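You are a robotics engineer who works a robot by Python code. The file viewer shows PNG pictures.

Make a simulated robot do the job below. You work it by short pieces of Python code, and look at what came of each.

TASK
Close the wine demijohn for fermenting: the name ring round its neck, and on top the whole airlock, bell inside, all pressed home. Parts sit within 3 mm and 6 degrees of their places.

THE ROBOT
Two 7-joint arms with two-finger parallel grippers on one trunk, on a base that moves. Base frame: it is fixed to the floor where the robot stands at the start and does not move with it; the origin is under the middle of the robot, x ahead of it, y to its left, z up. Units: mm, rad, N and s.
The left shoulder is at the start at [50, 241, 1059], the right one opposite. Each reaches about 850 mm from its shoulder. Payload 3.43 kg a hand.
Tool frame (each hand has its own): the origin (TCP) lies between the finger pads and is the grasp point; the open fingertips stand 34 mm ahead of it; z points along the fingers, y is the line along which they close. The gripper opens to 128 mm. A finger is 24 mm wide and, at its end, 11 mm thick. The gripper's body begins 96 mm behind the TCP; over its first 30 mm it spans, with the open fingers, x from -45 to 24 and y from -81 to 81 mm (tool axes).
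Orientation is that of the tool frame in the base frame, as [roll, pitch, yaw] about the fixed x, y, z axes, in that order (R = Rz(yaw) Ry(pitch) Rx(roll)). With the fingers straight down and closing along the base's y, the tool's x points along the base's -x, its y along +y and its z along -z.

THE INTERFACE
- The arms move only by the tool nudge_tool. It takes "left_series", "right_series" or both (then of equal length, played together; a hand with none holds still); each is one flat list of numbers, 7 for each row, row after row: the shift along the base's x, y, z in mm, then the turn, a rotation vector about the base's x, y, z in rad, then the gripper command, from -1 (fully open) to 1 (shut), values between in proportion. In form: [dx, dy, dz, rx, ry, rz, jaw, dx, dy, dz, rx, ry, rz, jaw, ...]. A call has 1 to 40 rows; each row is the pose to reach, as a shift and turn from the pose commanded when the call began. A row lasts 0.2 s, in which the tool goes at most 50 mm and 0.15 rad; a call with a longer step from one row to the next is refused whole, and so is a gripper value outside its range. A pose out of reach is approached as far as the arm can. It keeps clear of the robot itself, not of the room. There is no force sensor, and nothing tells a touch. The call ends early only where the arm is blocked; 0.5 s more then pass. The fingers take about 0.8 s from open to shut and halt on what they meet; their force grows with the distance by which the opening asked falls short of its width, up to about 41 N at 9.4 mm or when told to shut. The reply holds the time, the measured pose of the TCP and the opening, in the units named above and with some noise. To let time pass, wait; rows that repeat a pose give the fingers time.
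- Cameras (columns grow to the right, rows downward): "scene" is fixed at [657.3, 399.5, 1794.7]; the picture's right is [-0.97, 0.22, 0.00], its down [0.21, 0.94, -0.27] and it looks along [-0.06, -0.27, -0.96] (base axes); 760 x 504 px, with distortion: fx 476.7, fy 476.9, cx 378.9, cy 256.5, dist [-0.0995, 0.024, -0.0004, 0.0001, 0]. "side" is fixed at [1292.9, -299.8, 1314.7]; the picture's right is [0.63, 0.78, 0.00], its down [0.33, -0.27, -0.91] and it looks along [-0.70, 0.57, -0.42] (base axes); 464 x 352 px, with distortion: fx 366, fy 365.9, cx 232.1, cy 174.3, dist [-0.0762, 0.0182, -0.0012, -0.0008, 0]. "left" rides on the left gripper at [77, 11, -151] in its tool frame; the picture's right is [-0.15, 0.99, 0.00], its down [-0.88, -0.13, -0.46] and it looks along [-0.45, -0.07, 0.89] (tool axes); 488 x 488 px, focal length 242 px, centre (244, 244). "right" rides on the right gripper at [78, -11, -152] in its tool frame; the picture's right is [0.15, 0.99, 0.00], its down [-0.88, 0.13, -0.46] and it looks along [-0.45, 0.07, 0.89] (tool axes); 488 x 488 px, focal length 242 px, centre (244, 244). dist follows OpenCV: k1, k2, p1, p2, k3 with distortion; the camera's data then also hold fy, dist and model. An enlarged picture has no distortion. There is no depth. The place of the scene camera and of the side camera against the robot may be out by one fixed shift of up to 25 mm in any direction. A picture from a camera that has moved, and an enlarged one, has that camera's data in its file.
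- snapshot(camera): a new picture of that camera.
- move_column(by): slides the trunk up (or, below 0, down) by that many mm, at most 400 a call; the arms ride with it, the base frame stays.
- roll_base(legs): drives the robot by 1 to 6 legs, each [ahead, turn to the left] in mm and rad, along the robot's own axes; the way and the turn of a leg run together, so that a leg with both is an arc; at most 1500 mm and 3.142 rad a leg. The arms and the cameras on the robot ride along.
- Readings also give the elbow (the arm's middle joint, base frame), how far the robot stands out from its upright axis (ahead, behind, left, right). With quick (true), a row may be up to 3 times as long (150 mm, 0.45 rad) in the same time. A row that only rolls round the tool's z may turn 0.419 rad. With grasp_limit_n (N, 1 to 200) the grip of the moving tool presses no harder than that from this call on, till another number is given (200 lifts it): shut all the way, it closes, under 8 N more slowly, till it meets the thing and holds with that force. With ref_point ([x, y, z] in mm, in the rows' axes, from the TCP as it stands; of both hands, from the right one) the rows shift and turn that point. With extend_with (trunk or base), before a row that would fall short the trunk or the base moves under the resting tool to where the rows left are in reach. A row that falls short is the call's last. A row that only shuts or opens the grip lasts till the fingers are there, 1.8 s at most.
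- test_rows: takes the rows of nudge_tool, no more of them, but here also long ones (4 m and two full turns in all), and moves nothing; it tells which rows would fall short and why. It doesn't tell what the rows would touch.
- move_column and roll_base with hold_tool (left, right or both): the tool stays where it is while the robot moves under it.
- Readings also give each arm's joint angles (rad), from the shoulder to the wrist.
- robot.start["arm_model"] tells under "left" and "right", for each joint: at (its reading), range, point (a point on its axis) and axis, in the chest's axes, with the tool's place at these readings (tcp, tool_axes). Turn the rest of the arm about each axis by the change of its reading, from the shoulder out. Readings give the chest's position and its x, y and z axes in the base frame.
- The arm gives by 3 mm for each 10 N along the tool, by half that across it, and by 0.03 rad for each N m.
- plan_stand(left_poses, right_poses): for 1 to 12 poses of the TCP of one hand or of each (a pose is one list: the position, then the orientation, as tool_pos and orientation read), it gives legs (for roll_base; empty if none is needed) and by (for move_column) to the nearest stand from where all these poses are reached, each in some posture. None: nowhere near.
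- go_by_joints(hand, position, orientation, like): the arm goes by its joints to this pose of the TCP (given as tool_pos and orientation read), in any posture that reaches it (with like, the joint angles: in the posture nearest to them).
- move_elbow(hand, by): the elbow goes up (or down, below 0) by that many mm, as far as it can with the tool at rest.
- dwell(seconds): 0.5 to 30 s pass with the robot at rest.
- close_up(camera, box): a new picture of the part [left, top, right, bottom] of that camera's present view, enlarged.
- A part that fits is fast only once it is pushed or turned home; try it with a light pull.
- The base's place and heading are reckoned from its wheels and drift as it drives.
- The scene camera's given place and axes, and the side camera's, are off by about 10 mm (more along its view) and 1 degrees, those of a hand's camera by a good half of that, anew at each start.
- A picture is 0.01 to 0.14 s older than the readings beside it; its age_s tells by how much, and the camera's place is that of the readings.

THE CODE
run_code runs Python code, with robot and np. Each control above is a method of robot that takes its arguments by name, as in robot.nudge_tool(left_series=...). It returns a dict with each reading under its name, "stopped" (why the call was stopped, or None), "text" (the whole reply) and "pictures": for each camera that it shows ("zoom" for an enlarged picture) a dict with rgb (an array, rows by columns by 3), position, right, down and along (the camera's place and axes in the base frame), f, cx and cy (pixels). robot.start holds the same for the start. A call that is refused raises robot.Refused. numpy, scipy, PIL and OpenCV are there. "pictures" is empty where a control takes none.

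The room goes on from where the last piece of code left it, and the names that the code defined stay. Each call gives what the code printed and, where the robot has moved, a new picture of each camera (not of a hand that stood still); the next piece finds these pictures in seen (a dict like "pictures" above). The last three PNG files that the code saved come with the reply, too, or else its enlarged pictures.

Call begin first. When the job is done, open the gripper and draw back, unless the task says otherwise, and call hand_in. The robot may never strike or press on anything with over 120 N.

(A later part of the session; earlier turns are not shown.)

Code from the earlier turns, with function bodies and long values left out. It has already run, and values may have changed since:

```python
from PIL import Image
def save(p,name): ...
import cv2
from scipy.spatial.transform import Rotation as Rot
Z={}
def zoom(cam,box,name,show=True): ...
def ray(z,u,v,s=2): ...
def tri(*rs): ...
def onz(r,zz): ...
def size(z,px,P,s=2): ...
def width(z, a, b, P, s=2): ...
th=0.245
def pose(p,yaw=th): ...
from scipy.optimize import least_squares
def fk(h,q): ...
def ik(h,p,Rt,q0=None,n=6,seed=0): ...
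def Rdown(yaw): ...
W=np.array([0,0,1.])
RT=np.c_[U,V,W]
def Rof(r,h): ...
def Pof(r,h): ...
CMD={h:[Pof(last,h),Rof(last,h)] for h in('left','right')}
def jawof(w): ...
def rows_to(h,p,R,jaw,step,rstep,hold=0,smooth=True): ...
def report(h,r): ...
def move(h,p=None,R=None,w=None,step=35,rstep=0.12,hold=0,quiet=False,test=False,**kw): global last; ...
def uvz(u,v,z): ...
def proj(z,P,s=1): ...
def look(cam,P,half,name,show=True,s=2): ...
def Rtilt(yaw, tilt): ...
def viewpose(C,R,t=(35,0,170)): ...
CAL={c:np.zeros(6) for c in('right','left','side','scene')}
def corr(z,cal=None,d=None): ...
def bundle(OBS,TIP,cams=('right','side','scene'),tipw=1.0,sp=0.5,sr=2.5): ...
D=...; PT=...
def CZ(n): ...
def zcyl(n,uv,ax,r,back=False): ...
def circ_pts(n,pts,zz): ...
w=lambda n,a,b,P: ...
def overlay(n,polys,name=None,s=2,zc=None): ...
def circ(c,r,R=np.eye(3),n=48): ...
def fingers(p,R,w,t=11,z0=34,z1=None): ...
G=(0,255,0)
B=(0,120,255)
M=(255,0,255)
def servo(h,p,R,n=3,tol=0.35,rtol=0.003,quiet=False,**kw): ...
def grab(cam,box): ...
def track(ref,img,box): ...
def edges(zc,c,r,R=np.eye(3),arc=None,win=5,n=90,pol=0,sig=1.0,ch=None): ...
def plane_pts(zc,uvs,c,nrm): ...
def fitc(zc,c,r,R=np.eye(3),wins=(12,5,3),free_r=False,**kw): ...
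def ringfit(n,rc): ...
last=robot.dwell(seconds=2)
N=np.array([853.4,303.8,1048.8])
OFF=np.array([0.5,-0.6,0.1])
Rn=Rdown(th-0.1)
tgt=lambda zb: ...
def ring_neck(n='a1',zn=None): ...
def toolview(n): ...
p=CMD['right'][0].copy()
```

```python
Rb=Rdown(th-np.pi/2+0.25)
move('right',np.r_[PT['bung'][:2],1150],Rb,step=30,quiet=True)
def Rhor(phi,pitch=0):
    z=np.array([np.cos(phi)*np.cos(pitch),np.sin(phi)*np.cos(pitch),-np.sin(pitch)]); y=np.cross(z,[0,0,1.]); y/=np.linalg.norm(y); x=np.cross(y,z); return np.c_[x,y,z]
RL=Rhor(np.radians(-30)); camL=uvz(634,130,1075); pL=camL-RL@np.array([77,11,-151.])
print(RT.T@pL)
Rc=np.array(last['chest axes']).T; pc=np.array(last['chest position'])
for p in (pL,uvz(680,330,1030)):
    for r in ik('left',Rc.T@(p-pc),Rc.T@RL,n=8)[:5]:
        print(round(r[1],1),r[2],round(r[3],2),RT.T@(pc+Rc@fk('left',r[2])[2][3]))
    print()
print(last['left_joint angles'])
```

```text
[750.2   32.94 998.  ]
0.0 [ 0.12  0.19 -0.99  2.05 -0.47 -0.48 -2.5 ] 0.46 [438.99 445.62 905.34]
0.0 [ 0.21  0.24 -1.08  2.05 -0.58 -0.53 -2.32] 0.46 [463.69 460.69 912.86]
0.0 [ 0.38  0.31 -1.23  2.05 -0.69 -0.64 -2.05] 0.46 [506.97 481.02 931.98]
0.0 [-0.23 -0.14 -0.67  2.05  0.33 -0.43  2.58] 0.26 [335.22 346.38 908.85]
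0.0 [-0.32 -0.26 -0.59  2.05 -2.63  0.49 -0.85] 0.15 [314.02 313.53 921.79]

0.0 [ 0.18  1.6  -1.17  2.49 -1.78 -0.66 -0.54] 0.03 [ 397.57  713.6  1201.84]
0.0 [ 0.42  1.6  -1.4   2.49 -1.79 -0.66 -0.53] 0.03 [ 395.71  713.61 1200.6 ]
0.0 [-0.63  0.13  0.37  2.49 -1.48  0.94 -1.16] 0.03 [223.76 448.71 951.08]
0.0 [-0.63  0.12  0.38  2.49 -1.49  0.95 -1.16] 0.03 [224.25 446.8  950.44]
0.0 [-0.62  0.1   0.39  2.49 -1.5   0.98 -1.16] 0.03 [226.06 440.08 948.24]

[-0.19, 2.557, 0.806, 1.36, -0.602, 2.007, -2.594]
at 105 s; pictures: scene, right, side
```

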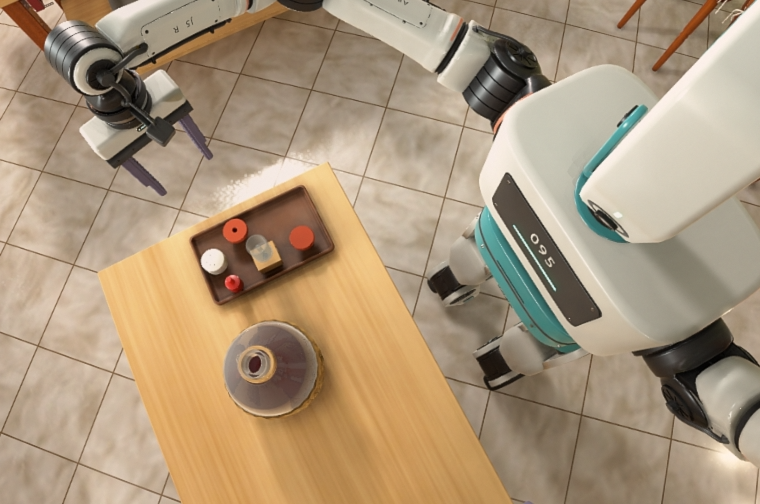

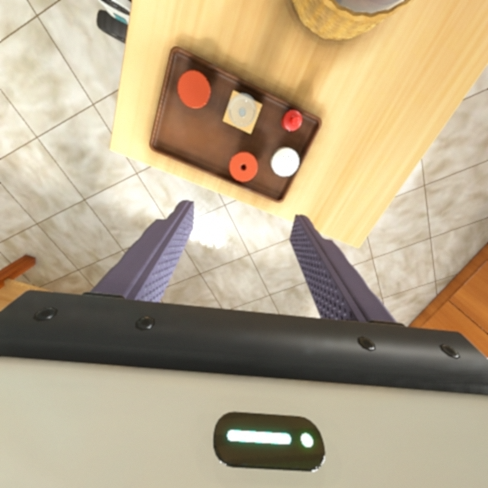

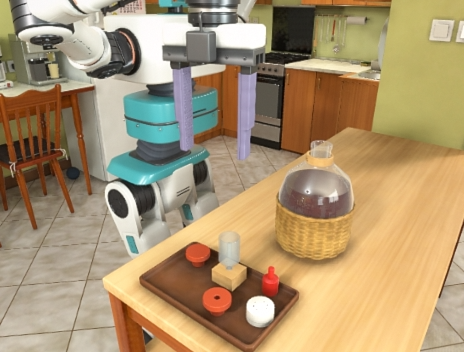

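```python
move('left',w=5,hold=4,quiet=True)
R1=Rhor(np.radians(-10)); p1=uvz(900,400,1180)
sols=ik('left',Rc.T@(p1-pc),Rc.T@R1,q0=np.array([0.6,0.4,-1.2,1.9,-0.7,-0.6,-2.0]),n=1)
print(sols[0],RT.T@(pc+Rc@fk('left',sols[0][2])[2][3]))
r=robot.go_by_joints(hand='left',position=[float(x) for x in p1],orientation=[float(x) for x in Rot.from_matrix(R1).as_euler('xyz')],like=[float(x) for x in sols[0][2]])
last=r; print(r['text']); CMD['left']=[p1,R1]; report('left',r); report('right',r)
```

```text
(np.float64(0.07735976591195781), np.float64(0.0034515931116496598), array([ 0.74,  1.3 , -0.76,  2.21,  0.12, -0.41, -1.87]), np.float64(0.3033355533345521)) [ 464.38  698.53 1147.78]
clock: 110.9
left_tool_pos: [775.8, 606.4, 1180.0]
left_orientation: [2.206, -1.569, 0.758]
left_opening: 5.7
left_joint angles: [1.143, 1.365, -1.22, 2.206, -0.117, -0.398, -1.56]
left_elbow: [281.2, 792.6, 1182.3]
right_tool_pos: [894.6, -6.9, 1150.5]
right_orientation: [-3.14, -0.003, 2.064]
right_opening: 79.8
right_joint angles: [2.077, 0.869, -1.833, 1.218, -1.311, 1.806, -1.477]
right_elbow: [644.8, -152.9, 1313.9]
trunk travel left (down, up): [-379.0, 22.0]
robot x, y, heading: [292.4, 241.9, 0.252]
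stands out: [597.0, 280.0, 606.0, 530.0]
chest position: [294.6, 238.8, 1210.6]
chest axes: [[0.9684, 0.2493, 0.0], [-0.2493, 0.9684, 0.0], [0.0, 0.0, 1.0]]
left pos [ 775.8  606.4 1180. ] err [-0.3   0.04  0.  ] rerr(mrad) [-1.  1. -3.] open 5.7 chestz 1210.6 stopped None
right pos [ 894.6   -6.9 1150.5] err [-0.47  0.61  0.5 ] rerr(mrad) [ 2.  3. -2.] open 79.8 chestz 1210.6 stopped None
at 111 s; pictures: scene, left, side
```

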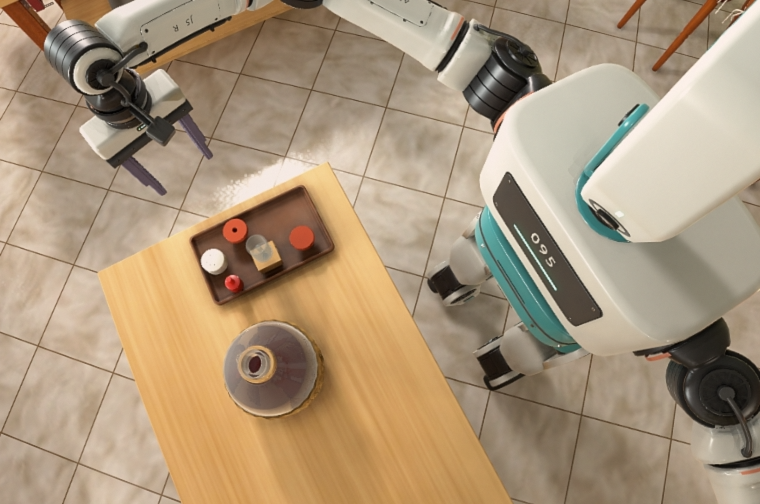

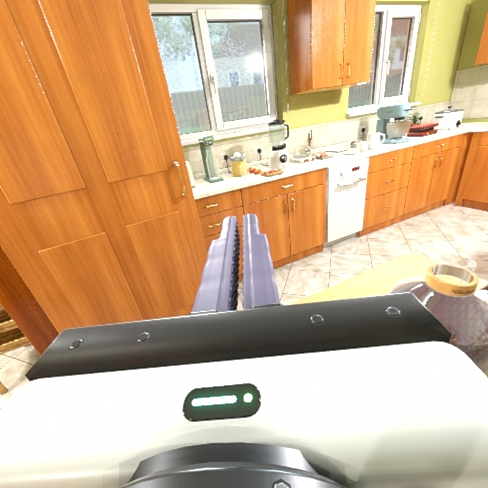

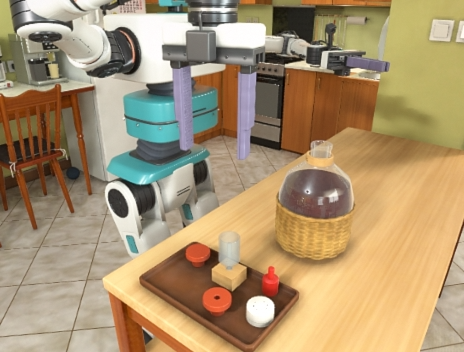

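```python
move('left',uvz(790,110,1150),RL,test=True)
move('left',uvz(790,110,1150),RL,step=30); print(RT.T@np.array(last['left_elbow']))
move('left',uvz(750,33,1090),RL,test=True)
move('left',uvz(750,33,1090),RL,step=20); print(RT.T@np.array(last['left_elbow']),last['left_joint angles'])
move('left',pL,RL,test=True)
```

```text
every row is in reach
left pos [ 738.9  298.9 1149.7] err [-0.83  0.57 -0.3 ] rerr(mrad) [-0. -1. -1.] open 5.7 chestz 1206.0 stopped None
[ 634.07  573.22 1117.7 ]
every row is in reach
left pos [ 720.9  214.8 1090.7] err [1.3  0.87 0.7 ] rerr(mrad) [-0. -4.  1.] open 5.7 chestz 1206.0 stopped None
[ 646.9   487.24 1056.1 ] [1.04, 0.337, -1.588, 2.236, -0.44, -1.094, -1.742]
every row is in reach
at 116 s; pictures: scene, left, side
```

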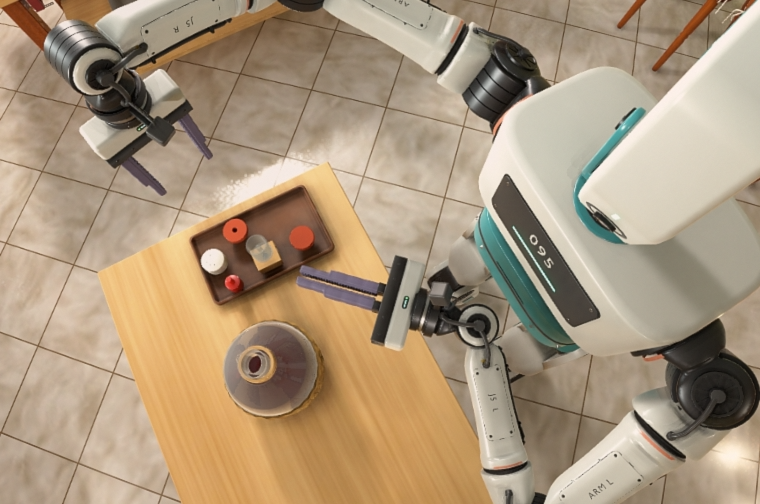

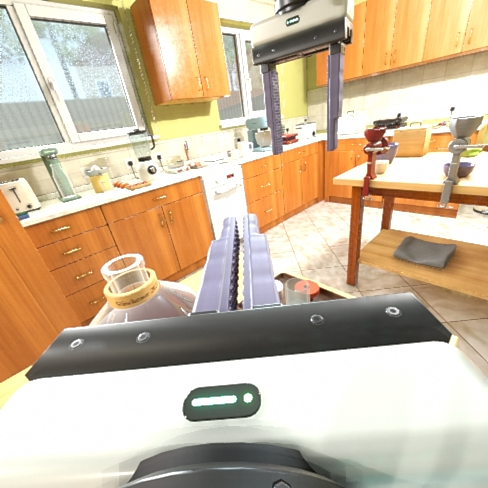

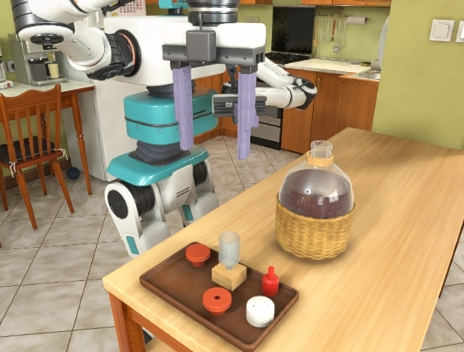

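```python
pL=uvz(738,48,978)
move('left',pL,RL,step=20); print(RT.T@np.array(last['left_elbow']),last['left_joint angles'])
look('left',N+[0,0,-18],45,'l1',show=False)
overlay('l1',[(circ(N-[0,0,42.1],29.2),M),(circ(N-[0,0,26.1],29.2),B),(circ(N,22.5),G)])
```

```text
left pos [704.4 225.4 977.5] err [ 0.08 -0.17 -0.5 ] rerr(mrad) [-1. -3.  0.] open 5.7 chestz 1207.8 stopped None
[ 597.45  507.95 1003.5 ] [0.806, 0.414, -1.726, 2.061, -0.867, -0.949, -1.518]
at 118 s; pictures: scene, left, side, l1.png
```

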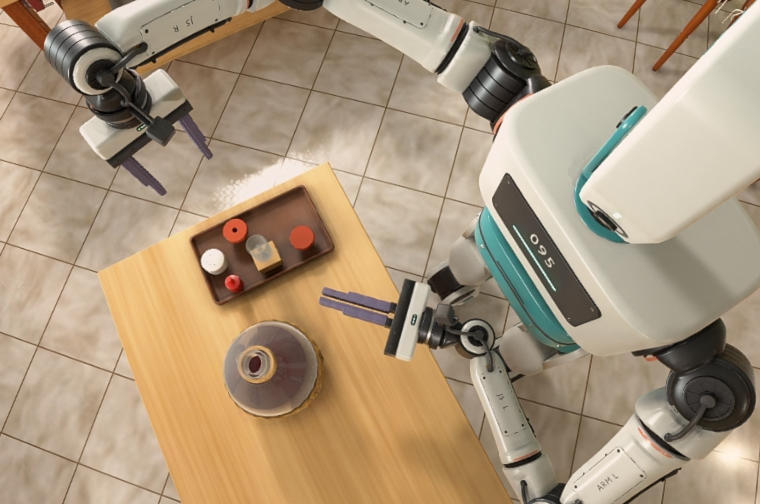

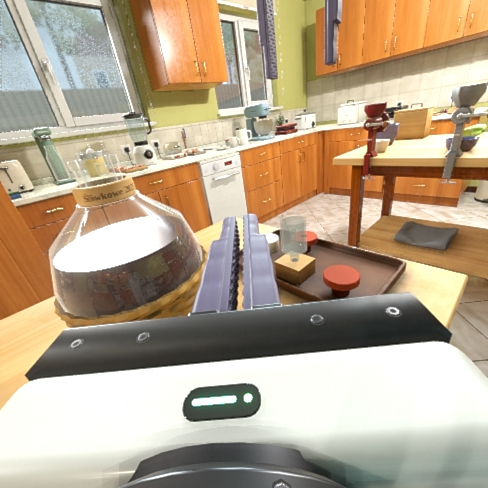

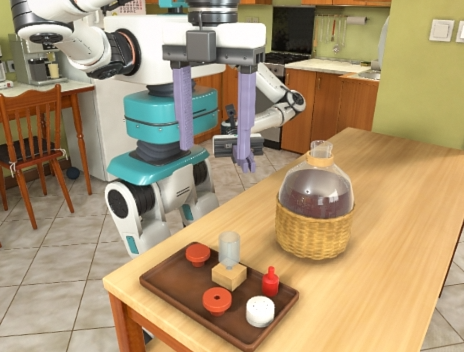

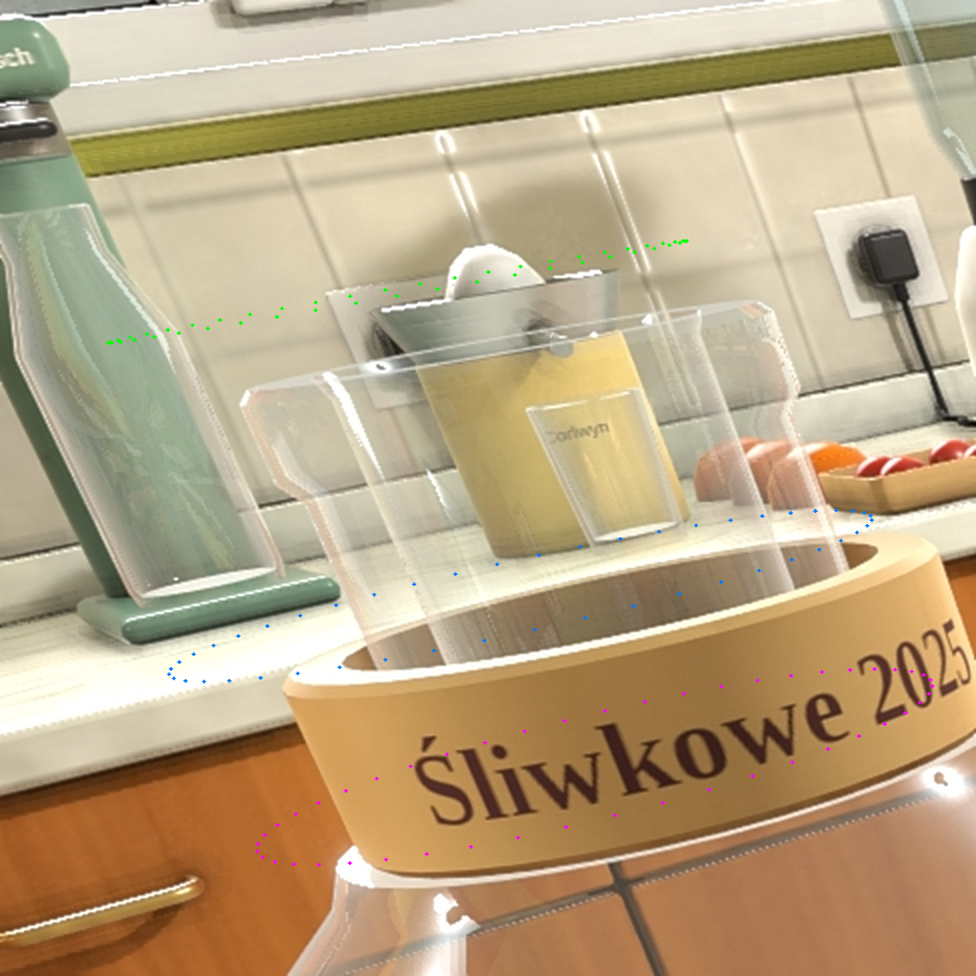

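```python
look('left',uvz(800,-140,850),48,'l2')
look('left',N+[0,0,-22],52,'l1')
# finger room round the drilled bung
b=PT['bung']
for a in (-0.5,):
    Rb=Rdown(th-np.pi/2+a)
    print([ (f@RT)[:,:2].round(0).tolist() for f in fingers(np.r_[b[:2],850],Rb,66)])
print(RT.T@b, RT.T@PT['lid'])
```

```text
[[[901.0, -230.0], [911.0, -235.0], [899.0, -256.0], [890.0, -251.0]], [[843.0, -198.0], [834.0, -193.0], [822.0, -214.0], [832.0, -219.0]]]
[ 866.51 -224.39  838.46] [ 936.58 -188.41  831.36]
at 118 s; pictures: l2.png, l1.png
```

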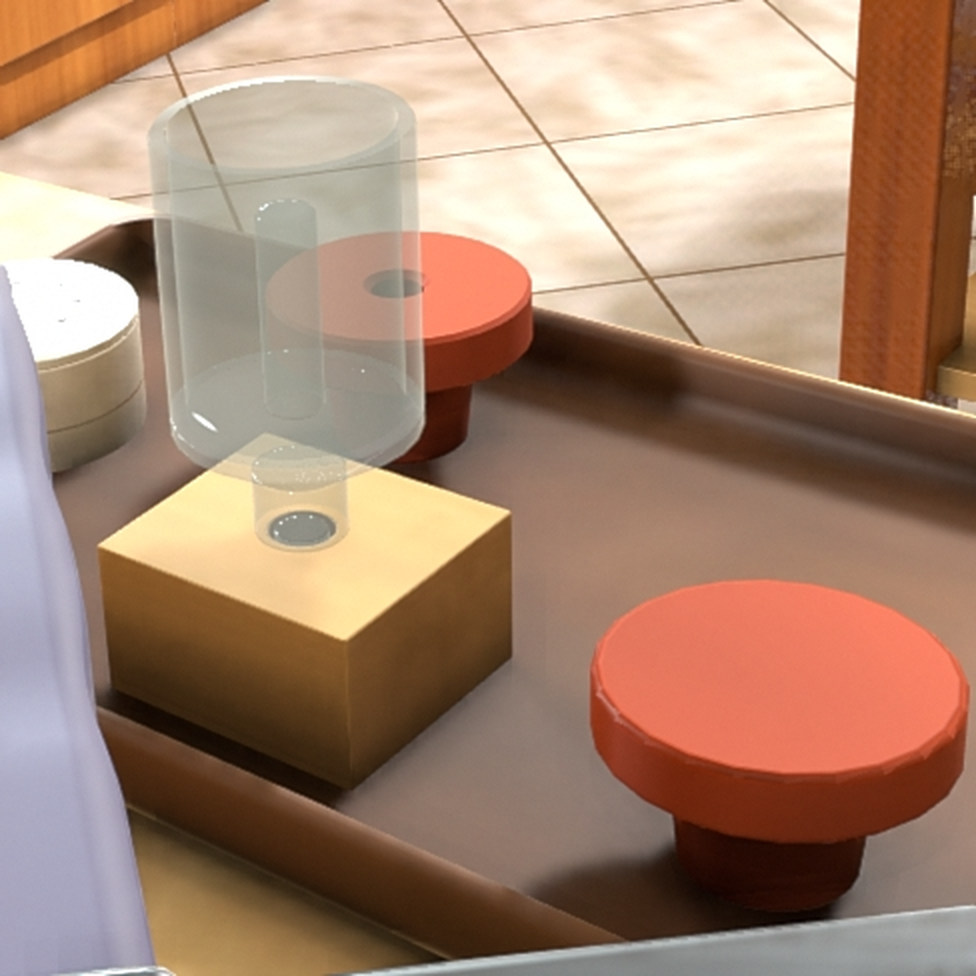

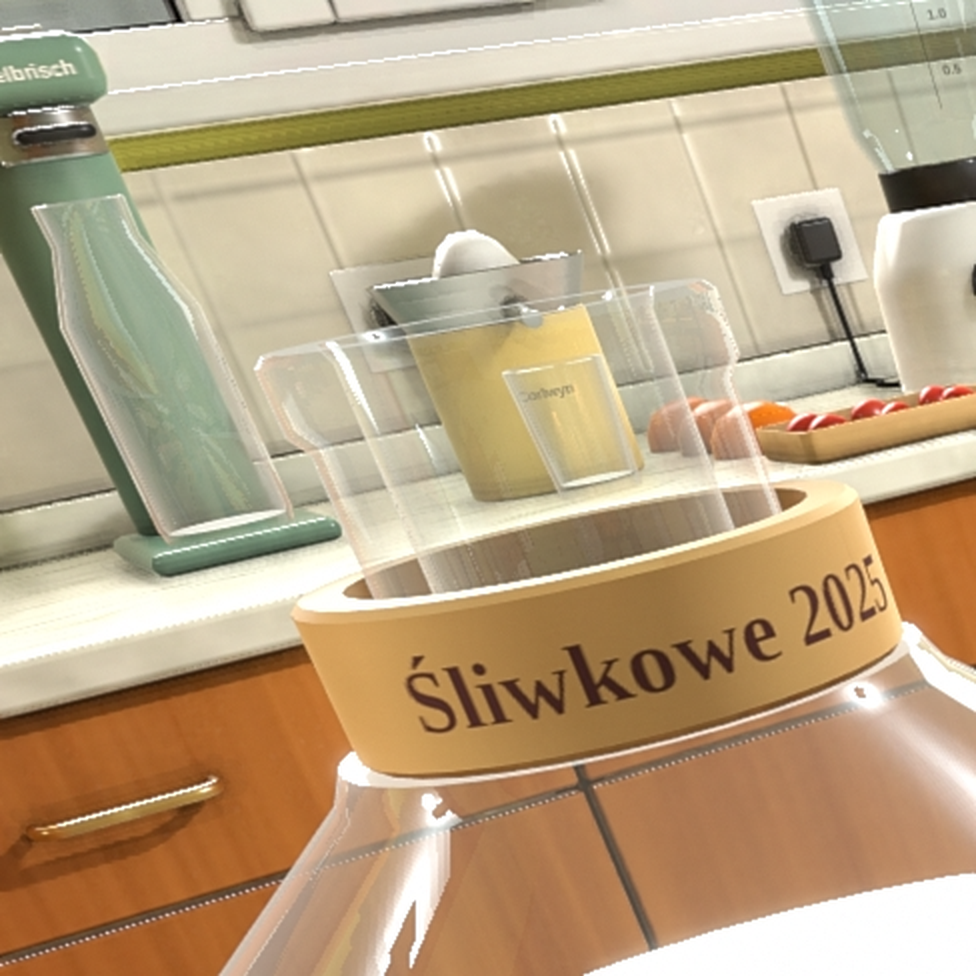

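```python
los=(N-Z['l1']['position']); los[2]=0; los/=np.linalg.norm(los); sl=np.cross(los,[0,0,1.])
cupc=np.array([841,63.1,909.7])
LP=[('l2',PT['B'],(346,640)),('l2',PT['Bb'],(350,791)),('l2',PT['A'],(510,511)),('l2',PT['Ab'],(512,655)),('l2',PT['C'],(98,547)),('l2',PT['Cb'],(110,686)),('l2',PT['D'],(267,432)),('l2',PT['bung'],(394,283)),('l2',cupc,(283,125)),('l2',np.array([757.9,43.6,838.3]),(779,676)),
('l1',N-22.5*sl,(253,357)),('l1',N+22.5*sl,(716,278))]
def f(x):
    cal=dict(CAL,left=x); return np.r_[np.concatenate([proj(corr(Z[n],cal),P,2)[0]-uv for n,P,uv in LP])/2,x/[6,6,6,12,12,12]]
s_=least_squares(f,np.zeros(6)); print(s_.x,(s_.fun[:-6]*2).reshape(-1,2).round(0).tolist())
CAL['left']=s_.x
LFIX={k:corr(Z['l1'])[k] for k in('position','right','down','along')}
def CZ(n):
    z=Z[n]
    if z['cam']=='left': return dict(z,**LFIX)
    return corr(z,None,D.get(n))
def rect(n,c,half=45,ppm=8,grid=True,marks=()):
    z=CZ(n); c=np.array(c,float); l=c-z['position']; l[2]=0; l/=np.linalg.norm(l); s=np.cross(l,[0,0,1.])
    a=(np.arange(int(2*half*ppm))+0.5)/ppm-half
    P=c+a[None,:,None]*s-a[:,None,None]*W
    uv=proj(z,P.reshape(-1,3)).reshape(len(a),len(a),2).astype(np.float32)
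    im=cv2.remap(z['rgb'],uv[...,0],uv[...,1],cv2.INTER_CUBIC); raw=im.copy(); m=len(a)
    if grid:
        for k in range(-int(half//5)*5,int(half)+1,5):
            x=int((k+half)*ppm); cv2.line(im,(x,m-(12 if k%10==0 else 6)),(x,m),(0,255,0),1); cv2.line(im,(x,0),(x,12 if k%10==0 else 6),(0,255,0),1)
        for zz in range(int(np.ceil((c[2]-half)/10))*10,int(c[2]+half),10):
            y=int((c[2]-zz+half)*ppm); cv2.line(im,(0,y),(12,y),(0,255,0),1); cv2.putText(im,str(zz),(14,y+4),cv2.FONT_HERSHEY_SIMPLEX,0.4,(0,90,0),1,cv2.LINE_AA)
        for y in range(0,m,8): cv2.line(im,(m//2,y),(m//2,y+1),(0,200,0),1)
        for P_,col in marks:
            o=z['position']; Q=o+(P_-o)*(((c-o)@l)/((P_-o)@l))[:,None]
            for q in Q: cv2.circle(im,(int(((q-c)@s+half)*ppm*16-8),int((c[2]-q[2]+half)*ppm*16-8)),18,col,-1,cv2.LINE_AA,4)
    return im,raw,s
def both(c,half=45,ppm=8,name='both',marks=(),lh=None):
    c=np.array(c,float)
    look('left',c,lh or int(half*1.45),'L',show=False); look('side',c,max(30,int(half*0.55)),'S',show=False)
    a,ra,sL=rect('L',c,half,ppm,marks=marks); b,rb,sS=rect('S',c,half,ppm,marks=marks)
    Image.fromarray(np.hstack([a,b])).save(name+'.png'); return ra,rb,sL,sS
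_,_,sL,sS=both(N+[0,0,-15],marks=[(circ(N,22.5),G),(circ(N-[0,0,42],31),M)]); print(sL,sS)
```

```text
[ -1.54  -0.52 -15.79   3.98  10.02 -12.99] [[-0.0, 3.0], [1.0, -3.0], [2.0, 2.0], [-1.0, 1.0], [-1.0, -1.0], [1.0, 2.0], [-3.0, -0.0], [2.0, -1.0], [1.0, -3.0], [-1.0, -1.0], [-1.0, 1.0], [1.0, -0.0]]
[ 0.02 -1.    0.  ] [ 0.8  0.6 -0. ]
at 118 s; pictures: both.png
```

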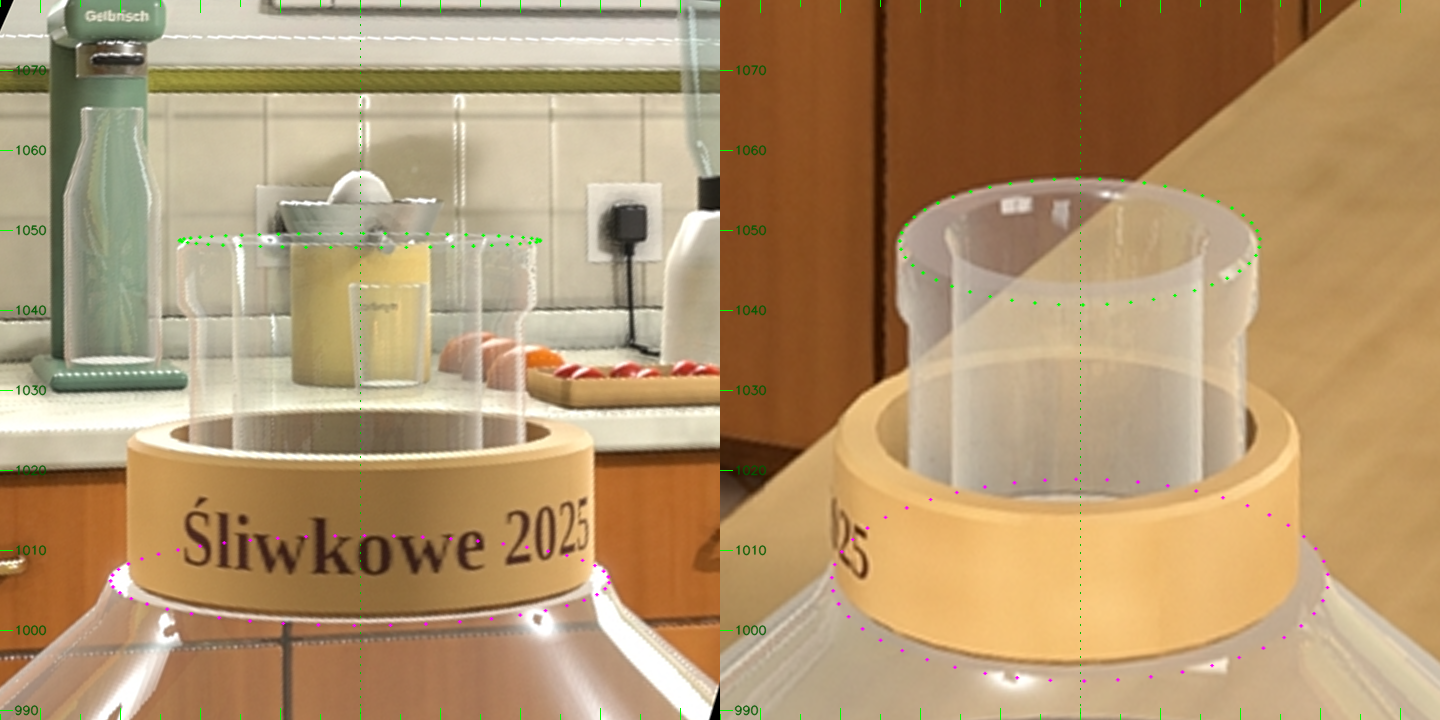

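```python
Rb=Rdown(th-np.pi/2); b=PT['bung'].copy()
move('right',np.r_[b[:2],960]+OFF,Rb,w=68,step=25,quiet=True)
move('right',np.r_[b[:2],885]+OFF,Rb,step=15,hold=2)
def partfit(zw,r,name='a1',c0=None,half=55,extra=(),**kw):
    zt=CMD['right'][0][2]-zw
    c0=np.array([0,0,zt]) if c0 is None else np.r_[c0[:2],zt]
    look('right',Pof(last,'right')+Rof(last,'right')@c0,half,name,show=False); tv=toolview(name)
    c=fitc(tv,c0,r,**kw); print(c)
    overlay(name,[(circ(c[0],r),G)]+[(circ(c[0]+[0,0,dz],rr),B) for dz,rr in extra],zc=tv); return c[0]
t=partfit(b[2]-0.8,26.15,arc=[(0,180)],wins=(15,5,3),extra=[(-0.8,6.5)])
```

```text
right pos [895.4  -7.5 885.1] err [-0.17  0.61  0.  ] rerr(mrad) [-2.  2. -1.] open 67.7 chestz 1211.2 stopped None
(array([ 0.38,  1.01, 47.44]), 26.15, 0.04, 45)
at 123 s; pictures: scene, right, left, side, a1.png
```

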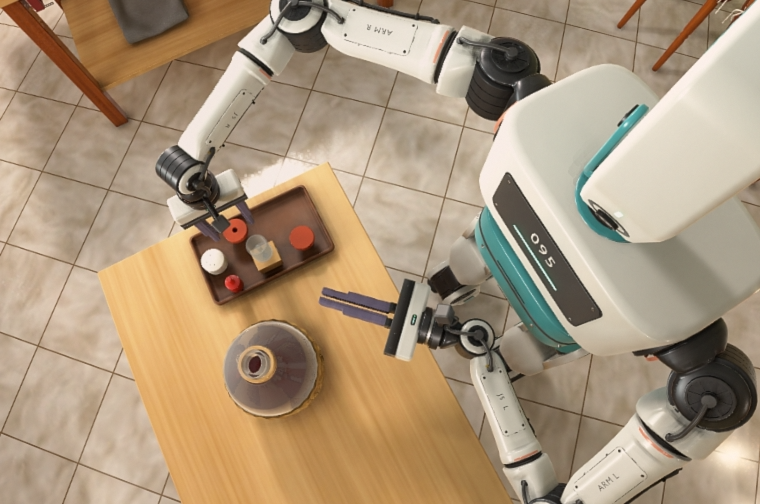

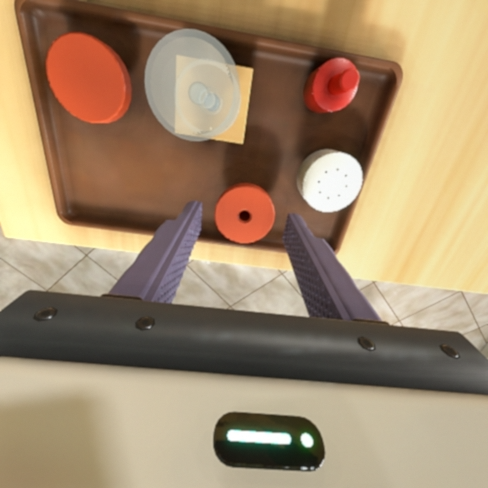

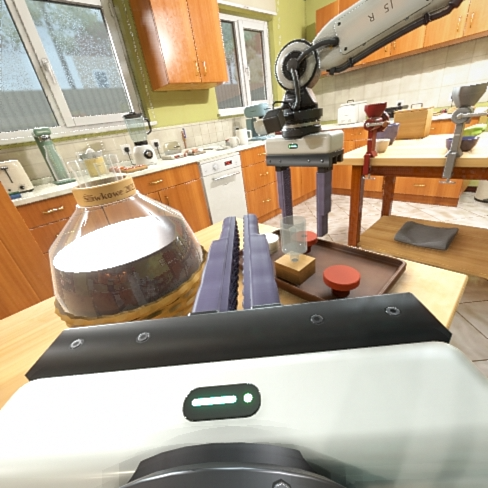

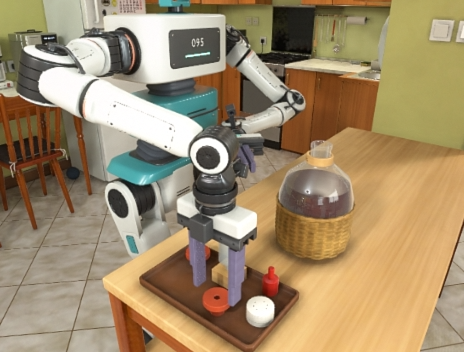

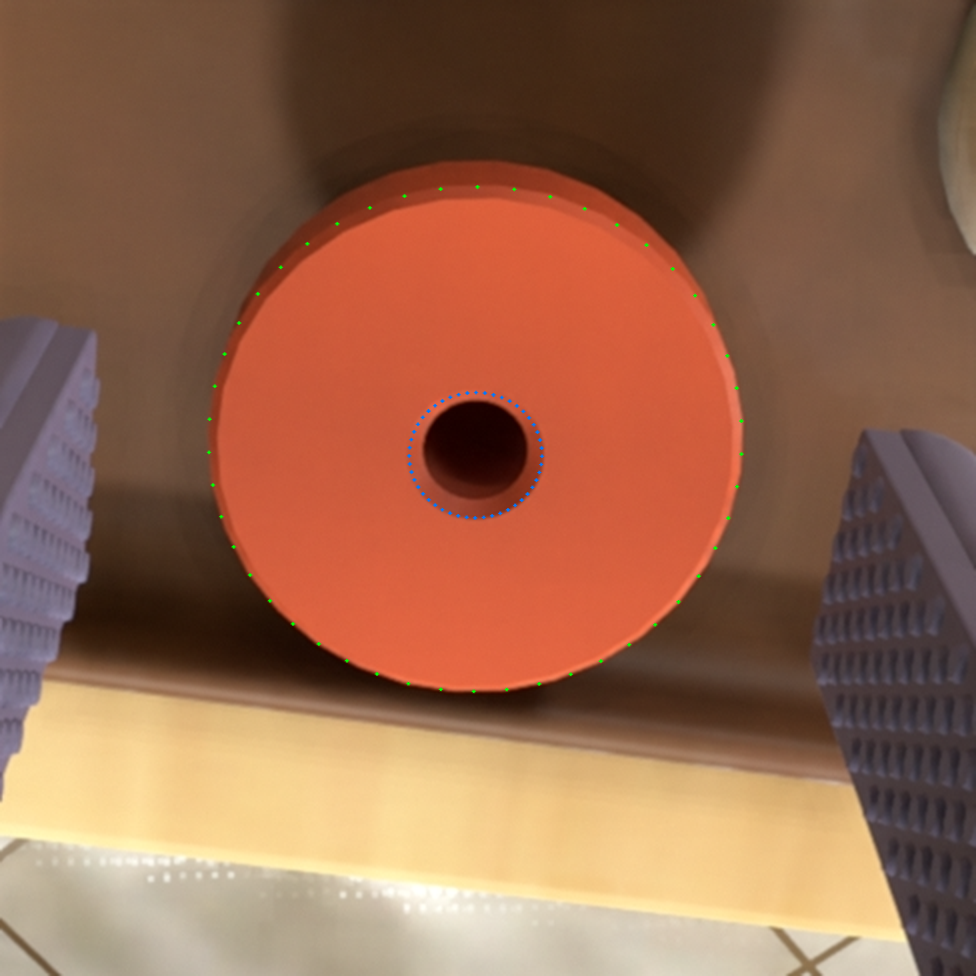

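```python
p=CMD['right'][0]+Rb@np.r_[t[:2]*0.8,0]; p[2]=858
move('right',p,step=7,hold=2)
t=partfit(b[2]-0.8,26.15,arc=[(0,180)],wins=(12,5,3))
assert np.abs(t[:2]).max()<1.5
move('right',w=54,hold=3,quiet=True)
move('right',w=0,hold=5,grasp_limit_n=12)
move('right',w=0,hold=3,grasp_limit_n=200)
move('right',p+[0,0,45],step=10,hold=1)
bung_t=partfit(b[2]-0.8+45,26.15,arc=[(20,160)],wins=(12,5,3),extra=[(-0.8,6.5)])
look('side',Pof(last,'right')-[0,0,30],32,'a2')
```

```text
right pos [894.8  -8.1 856.9] err [-1.47 -0.48 -1.1 ] rerr(mrad) [-2.  2. -1.] open 67.7 chestz 1206.8 stopped None
(array([ 0.96, -0.03, 20.34]), 26.15, 0.05, 45)
right pos [894.4  -8.2 857.1] err [-1.87 -0.58 -0.9 ] rerr(mrad) [-2. -4. -3.] open 50.2 chestz 1206.8 stopped None
right pos [894.4  -8.2 857.1] err [-1.87 -0.58 -0.9 ] rerr(mrad) [-2. -4. -3.] open 49.8 chestz 1206.8 stopped None
right pos [894.7  -6.9 903.7] err [-1.57  0.72  0.7 ] rerr(mrad) [-2. -4. -3.] open 49.8 chestz 1211.2 stopped None
(array([ 1.19,  0.01, 20.34]), 26.15, 0.04, 35)
at 131 s; pictures: scene, right, side, a1.png, a2.png
```

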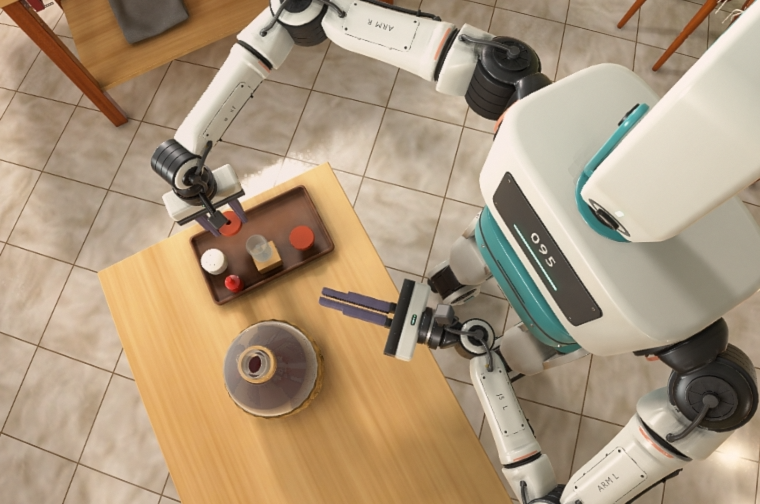

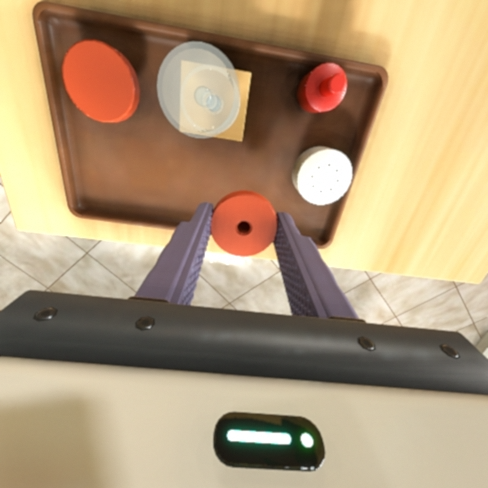

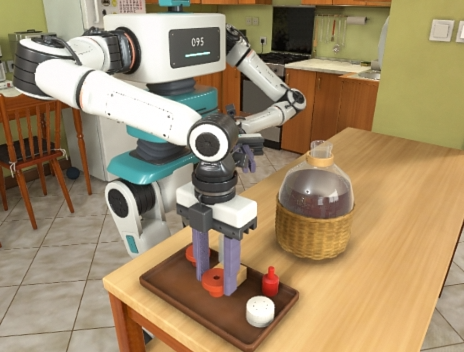

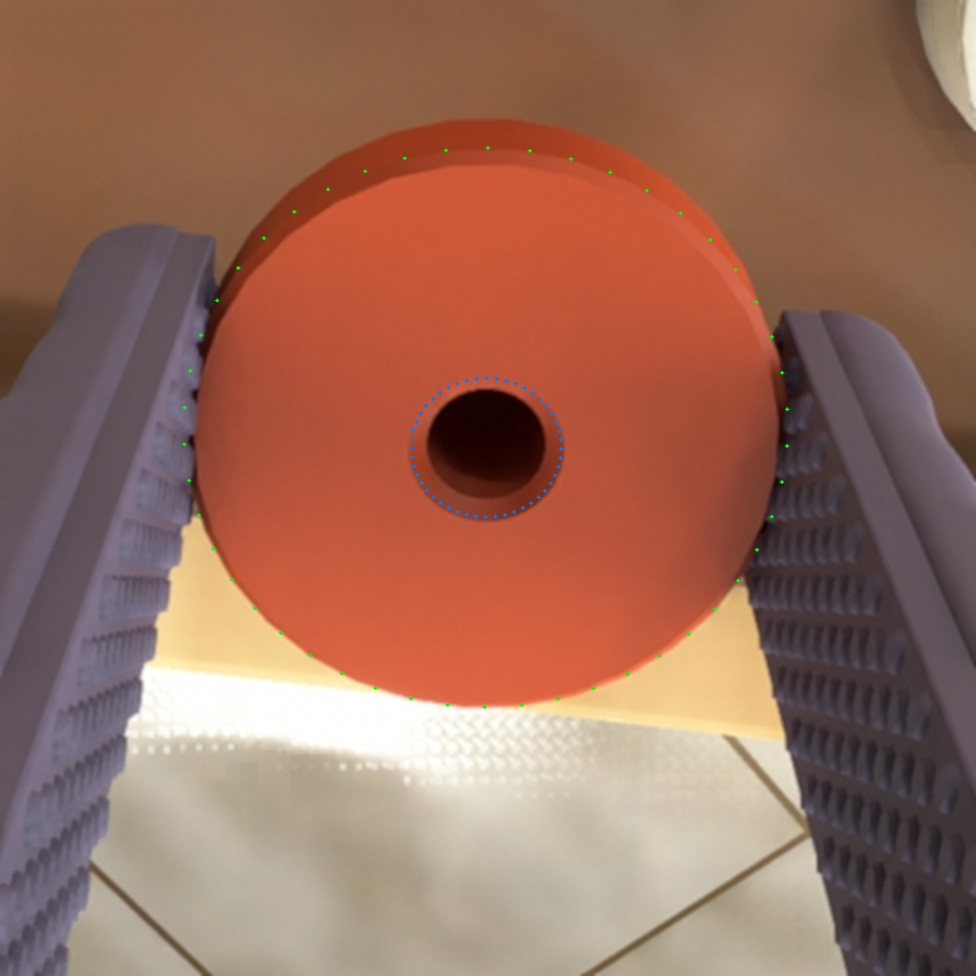

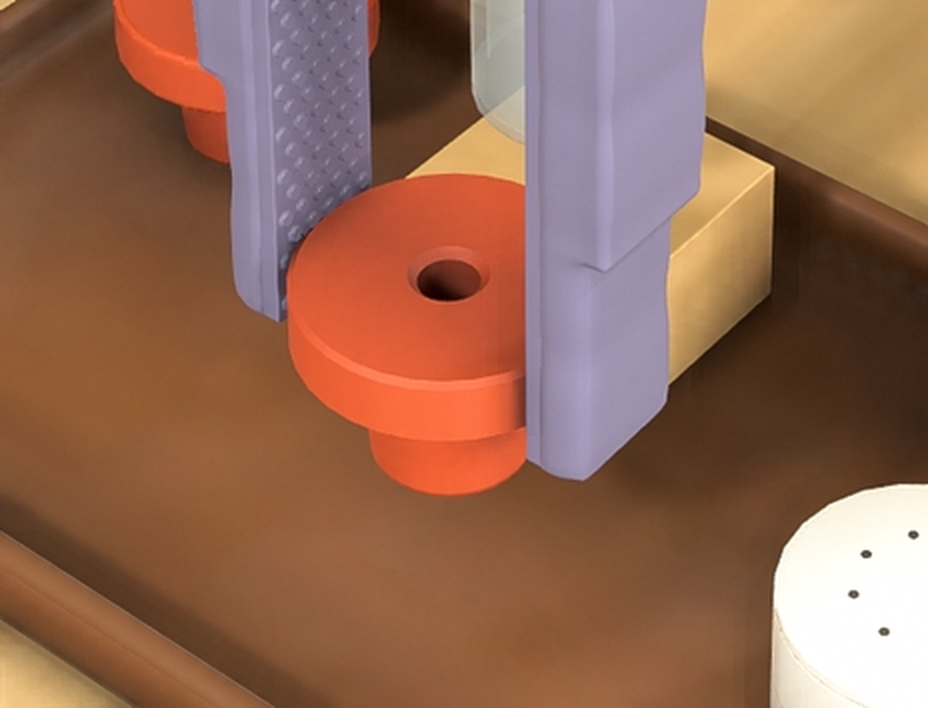

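```python
Rn=Rdown(-0.46)
move('right',np.r_[CMD['right'][0][:2],1170],step=25,quiet=True)
pn=np.r_[N[:2]-(Rn@np.r_[bung_t[:2],0])[:2]+[0.5,-0.9],1170]
move('right',pn,Rn,step=25,rstep=0.1)
move('right',np.r_[pn[:2],1048.8+53.3+8],Rn,step=10,hold=2)
_=both(N+[0,0,15])
```

```text
right pos [ 854.7  301.4 1169.2] err [-0.26 -0.96 -0.8 ] rerr(mrad) [ 4.  2. -5.] open 49.8 chestz 1210.9 stopped None
right pos [ 852.6  302.8 1109.4] err [-2.36  0.44 -0.7 ] rerr(mrad) [ 4.  2. -6.] open 49.8 chestz 1210.9 stopped None
at 140 s; pictures: scene, right, side, both.png
```

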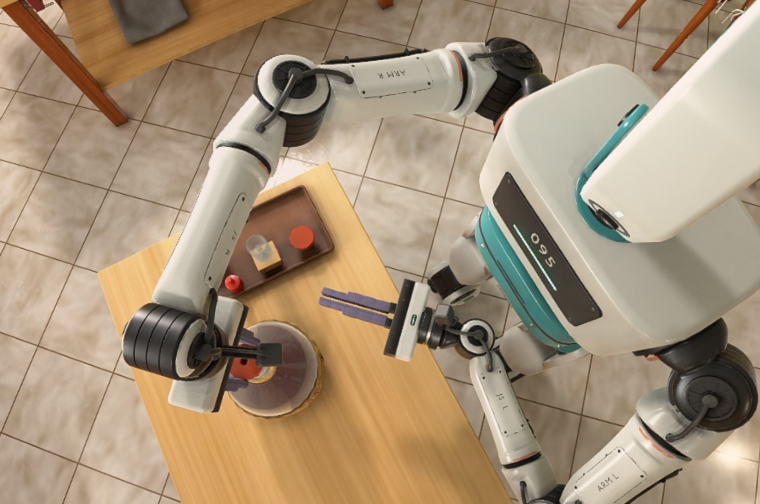

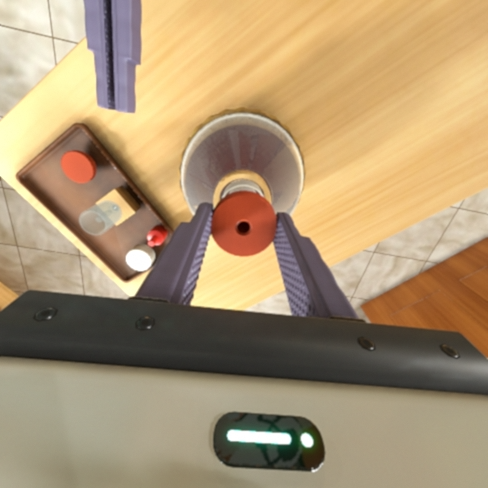

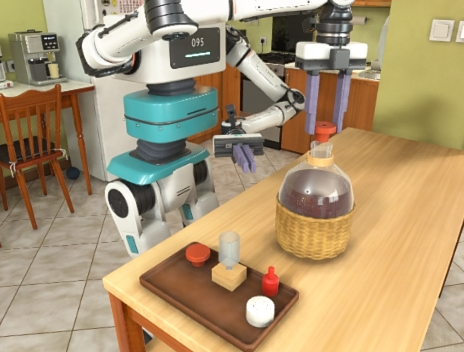

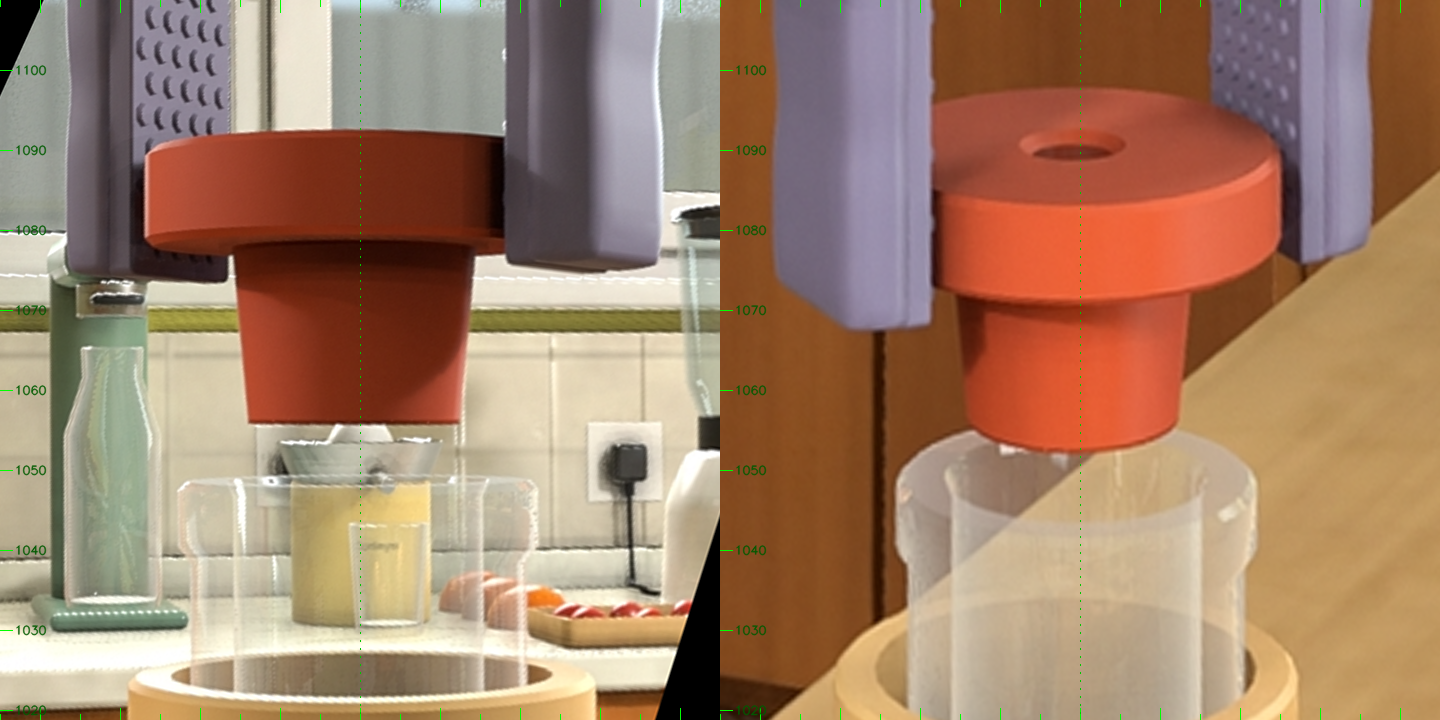

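```python
def nud(d,step=2,hold=2,**kw): return move('right',CMD['right'][0]+np.array(d,float),step=step,hold=hold,**kw)
def toz(z,step=2,hold=2,**kw): return move('right',np.r_[CMD['right'][0][:2],z],step=step,hold=hold,**kw)
nud([1.0,-0.6,-5])
toz(1094)
_=both(N+[0,0,5],name='b1')
toz(1086)
_=both(N+[0,0,5],name='b2')
```

```text
right pos [ 855.3  301.6 1104.7] err [-0.66 -0.16 -0.4 ] rerr(mrad) [ 4.  2. -6.] open 49.8 chestz 1210.9 stopped None
right pos [ 855.   300.6 1093.9] err [-0.96 -1.16 -0.1 ] rerr(mrad) [ 4.  2. -6.] open 49.8 chestz 1210.9 stopped None
right pos [ 855.2  301.6 1086.3] err [-0.76 -0.16  0.3 ] rerr(mrad) [ 4.  2. -6.] open 49.8 chestz 1210.9 stopped None
at 146 s; pictures: scene, right, side, b1.png, b2.png
```

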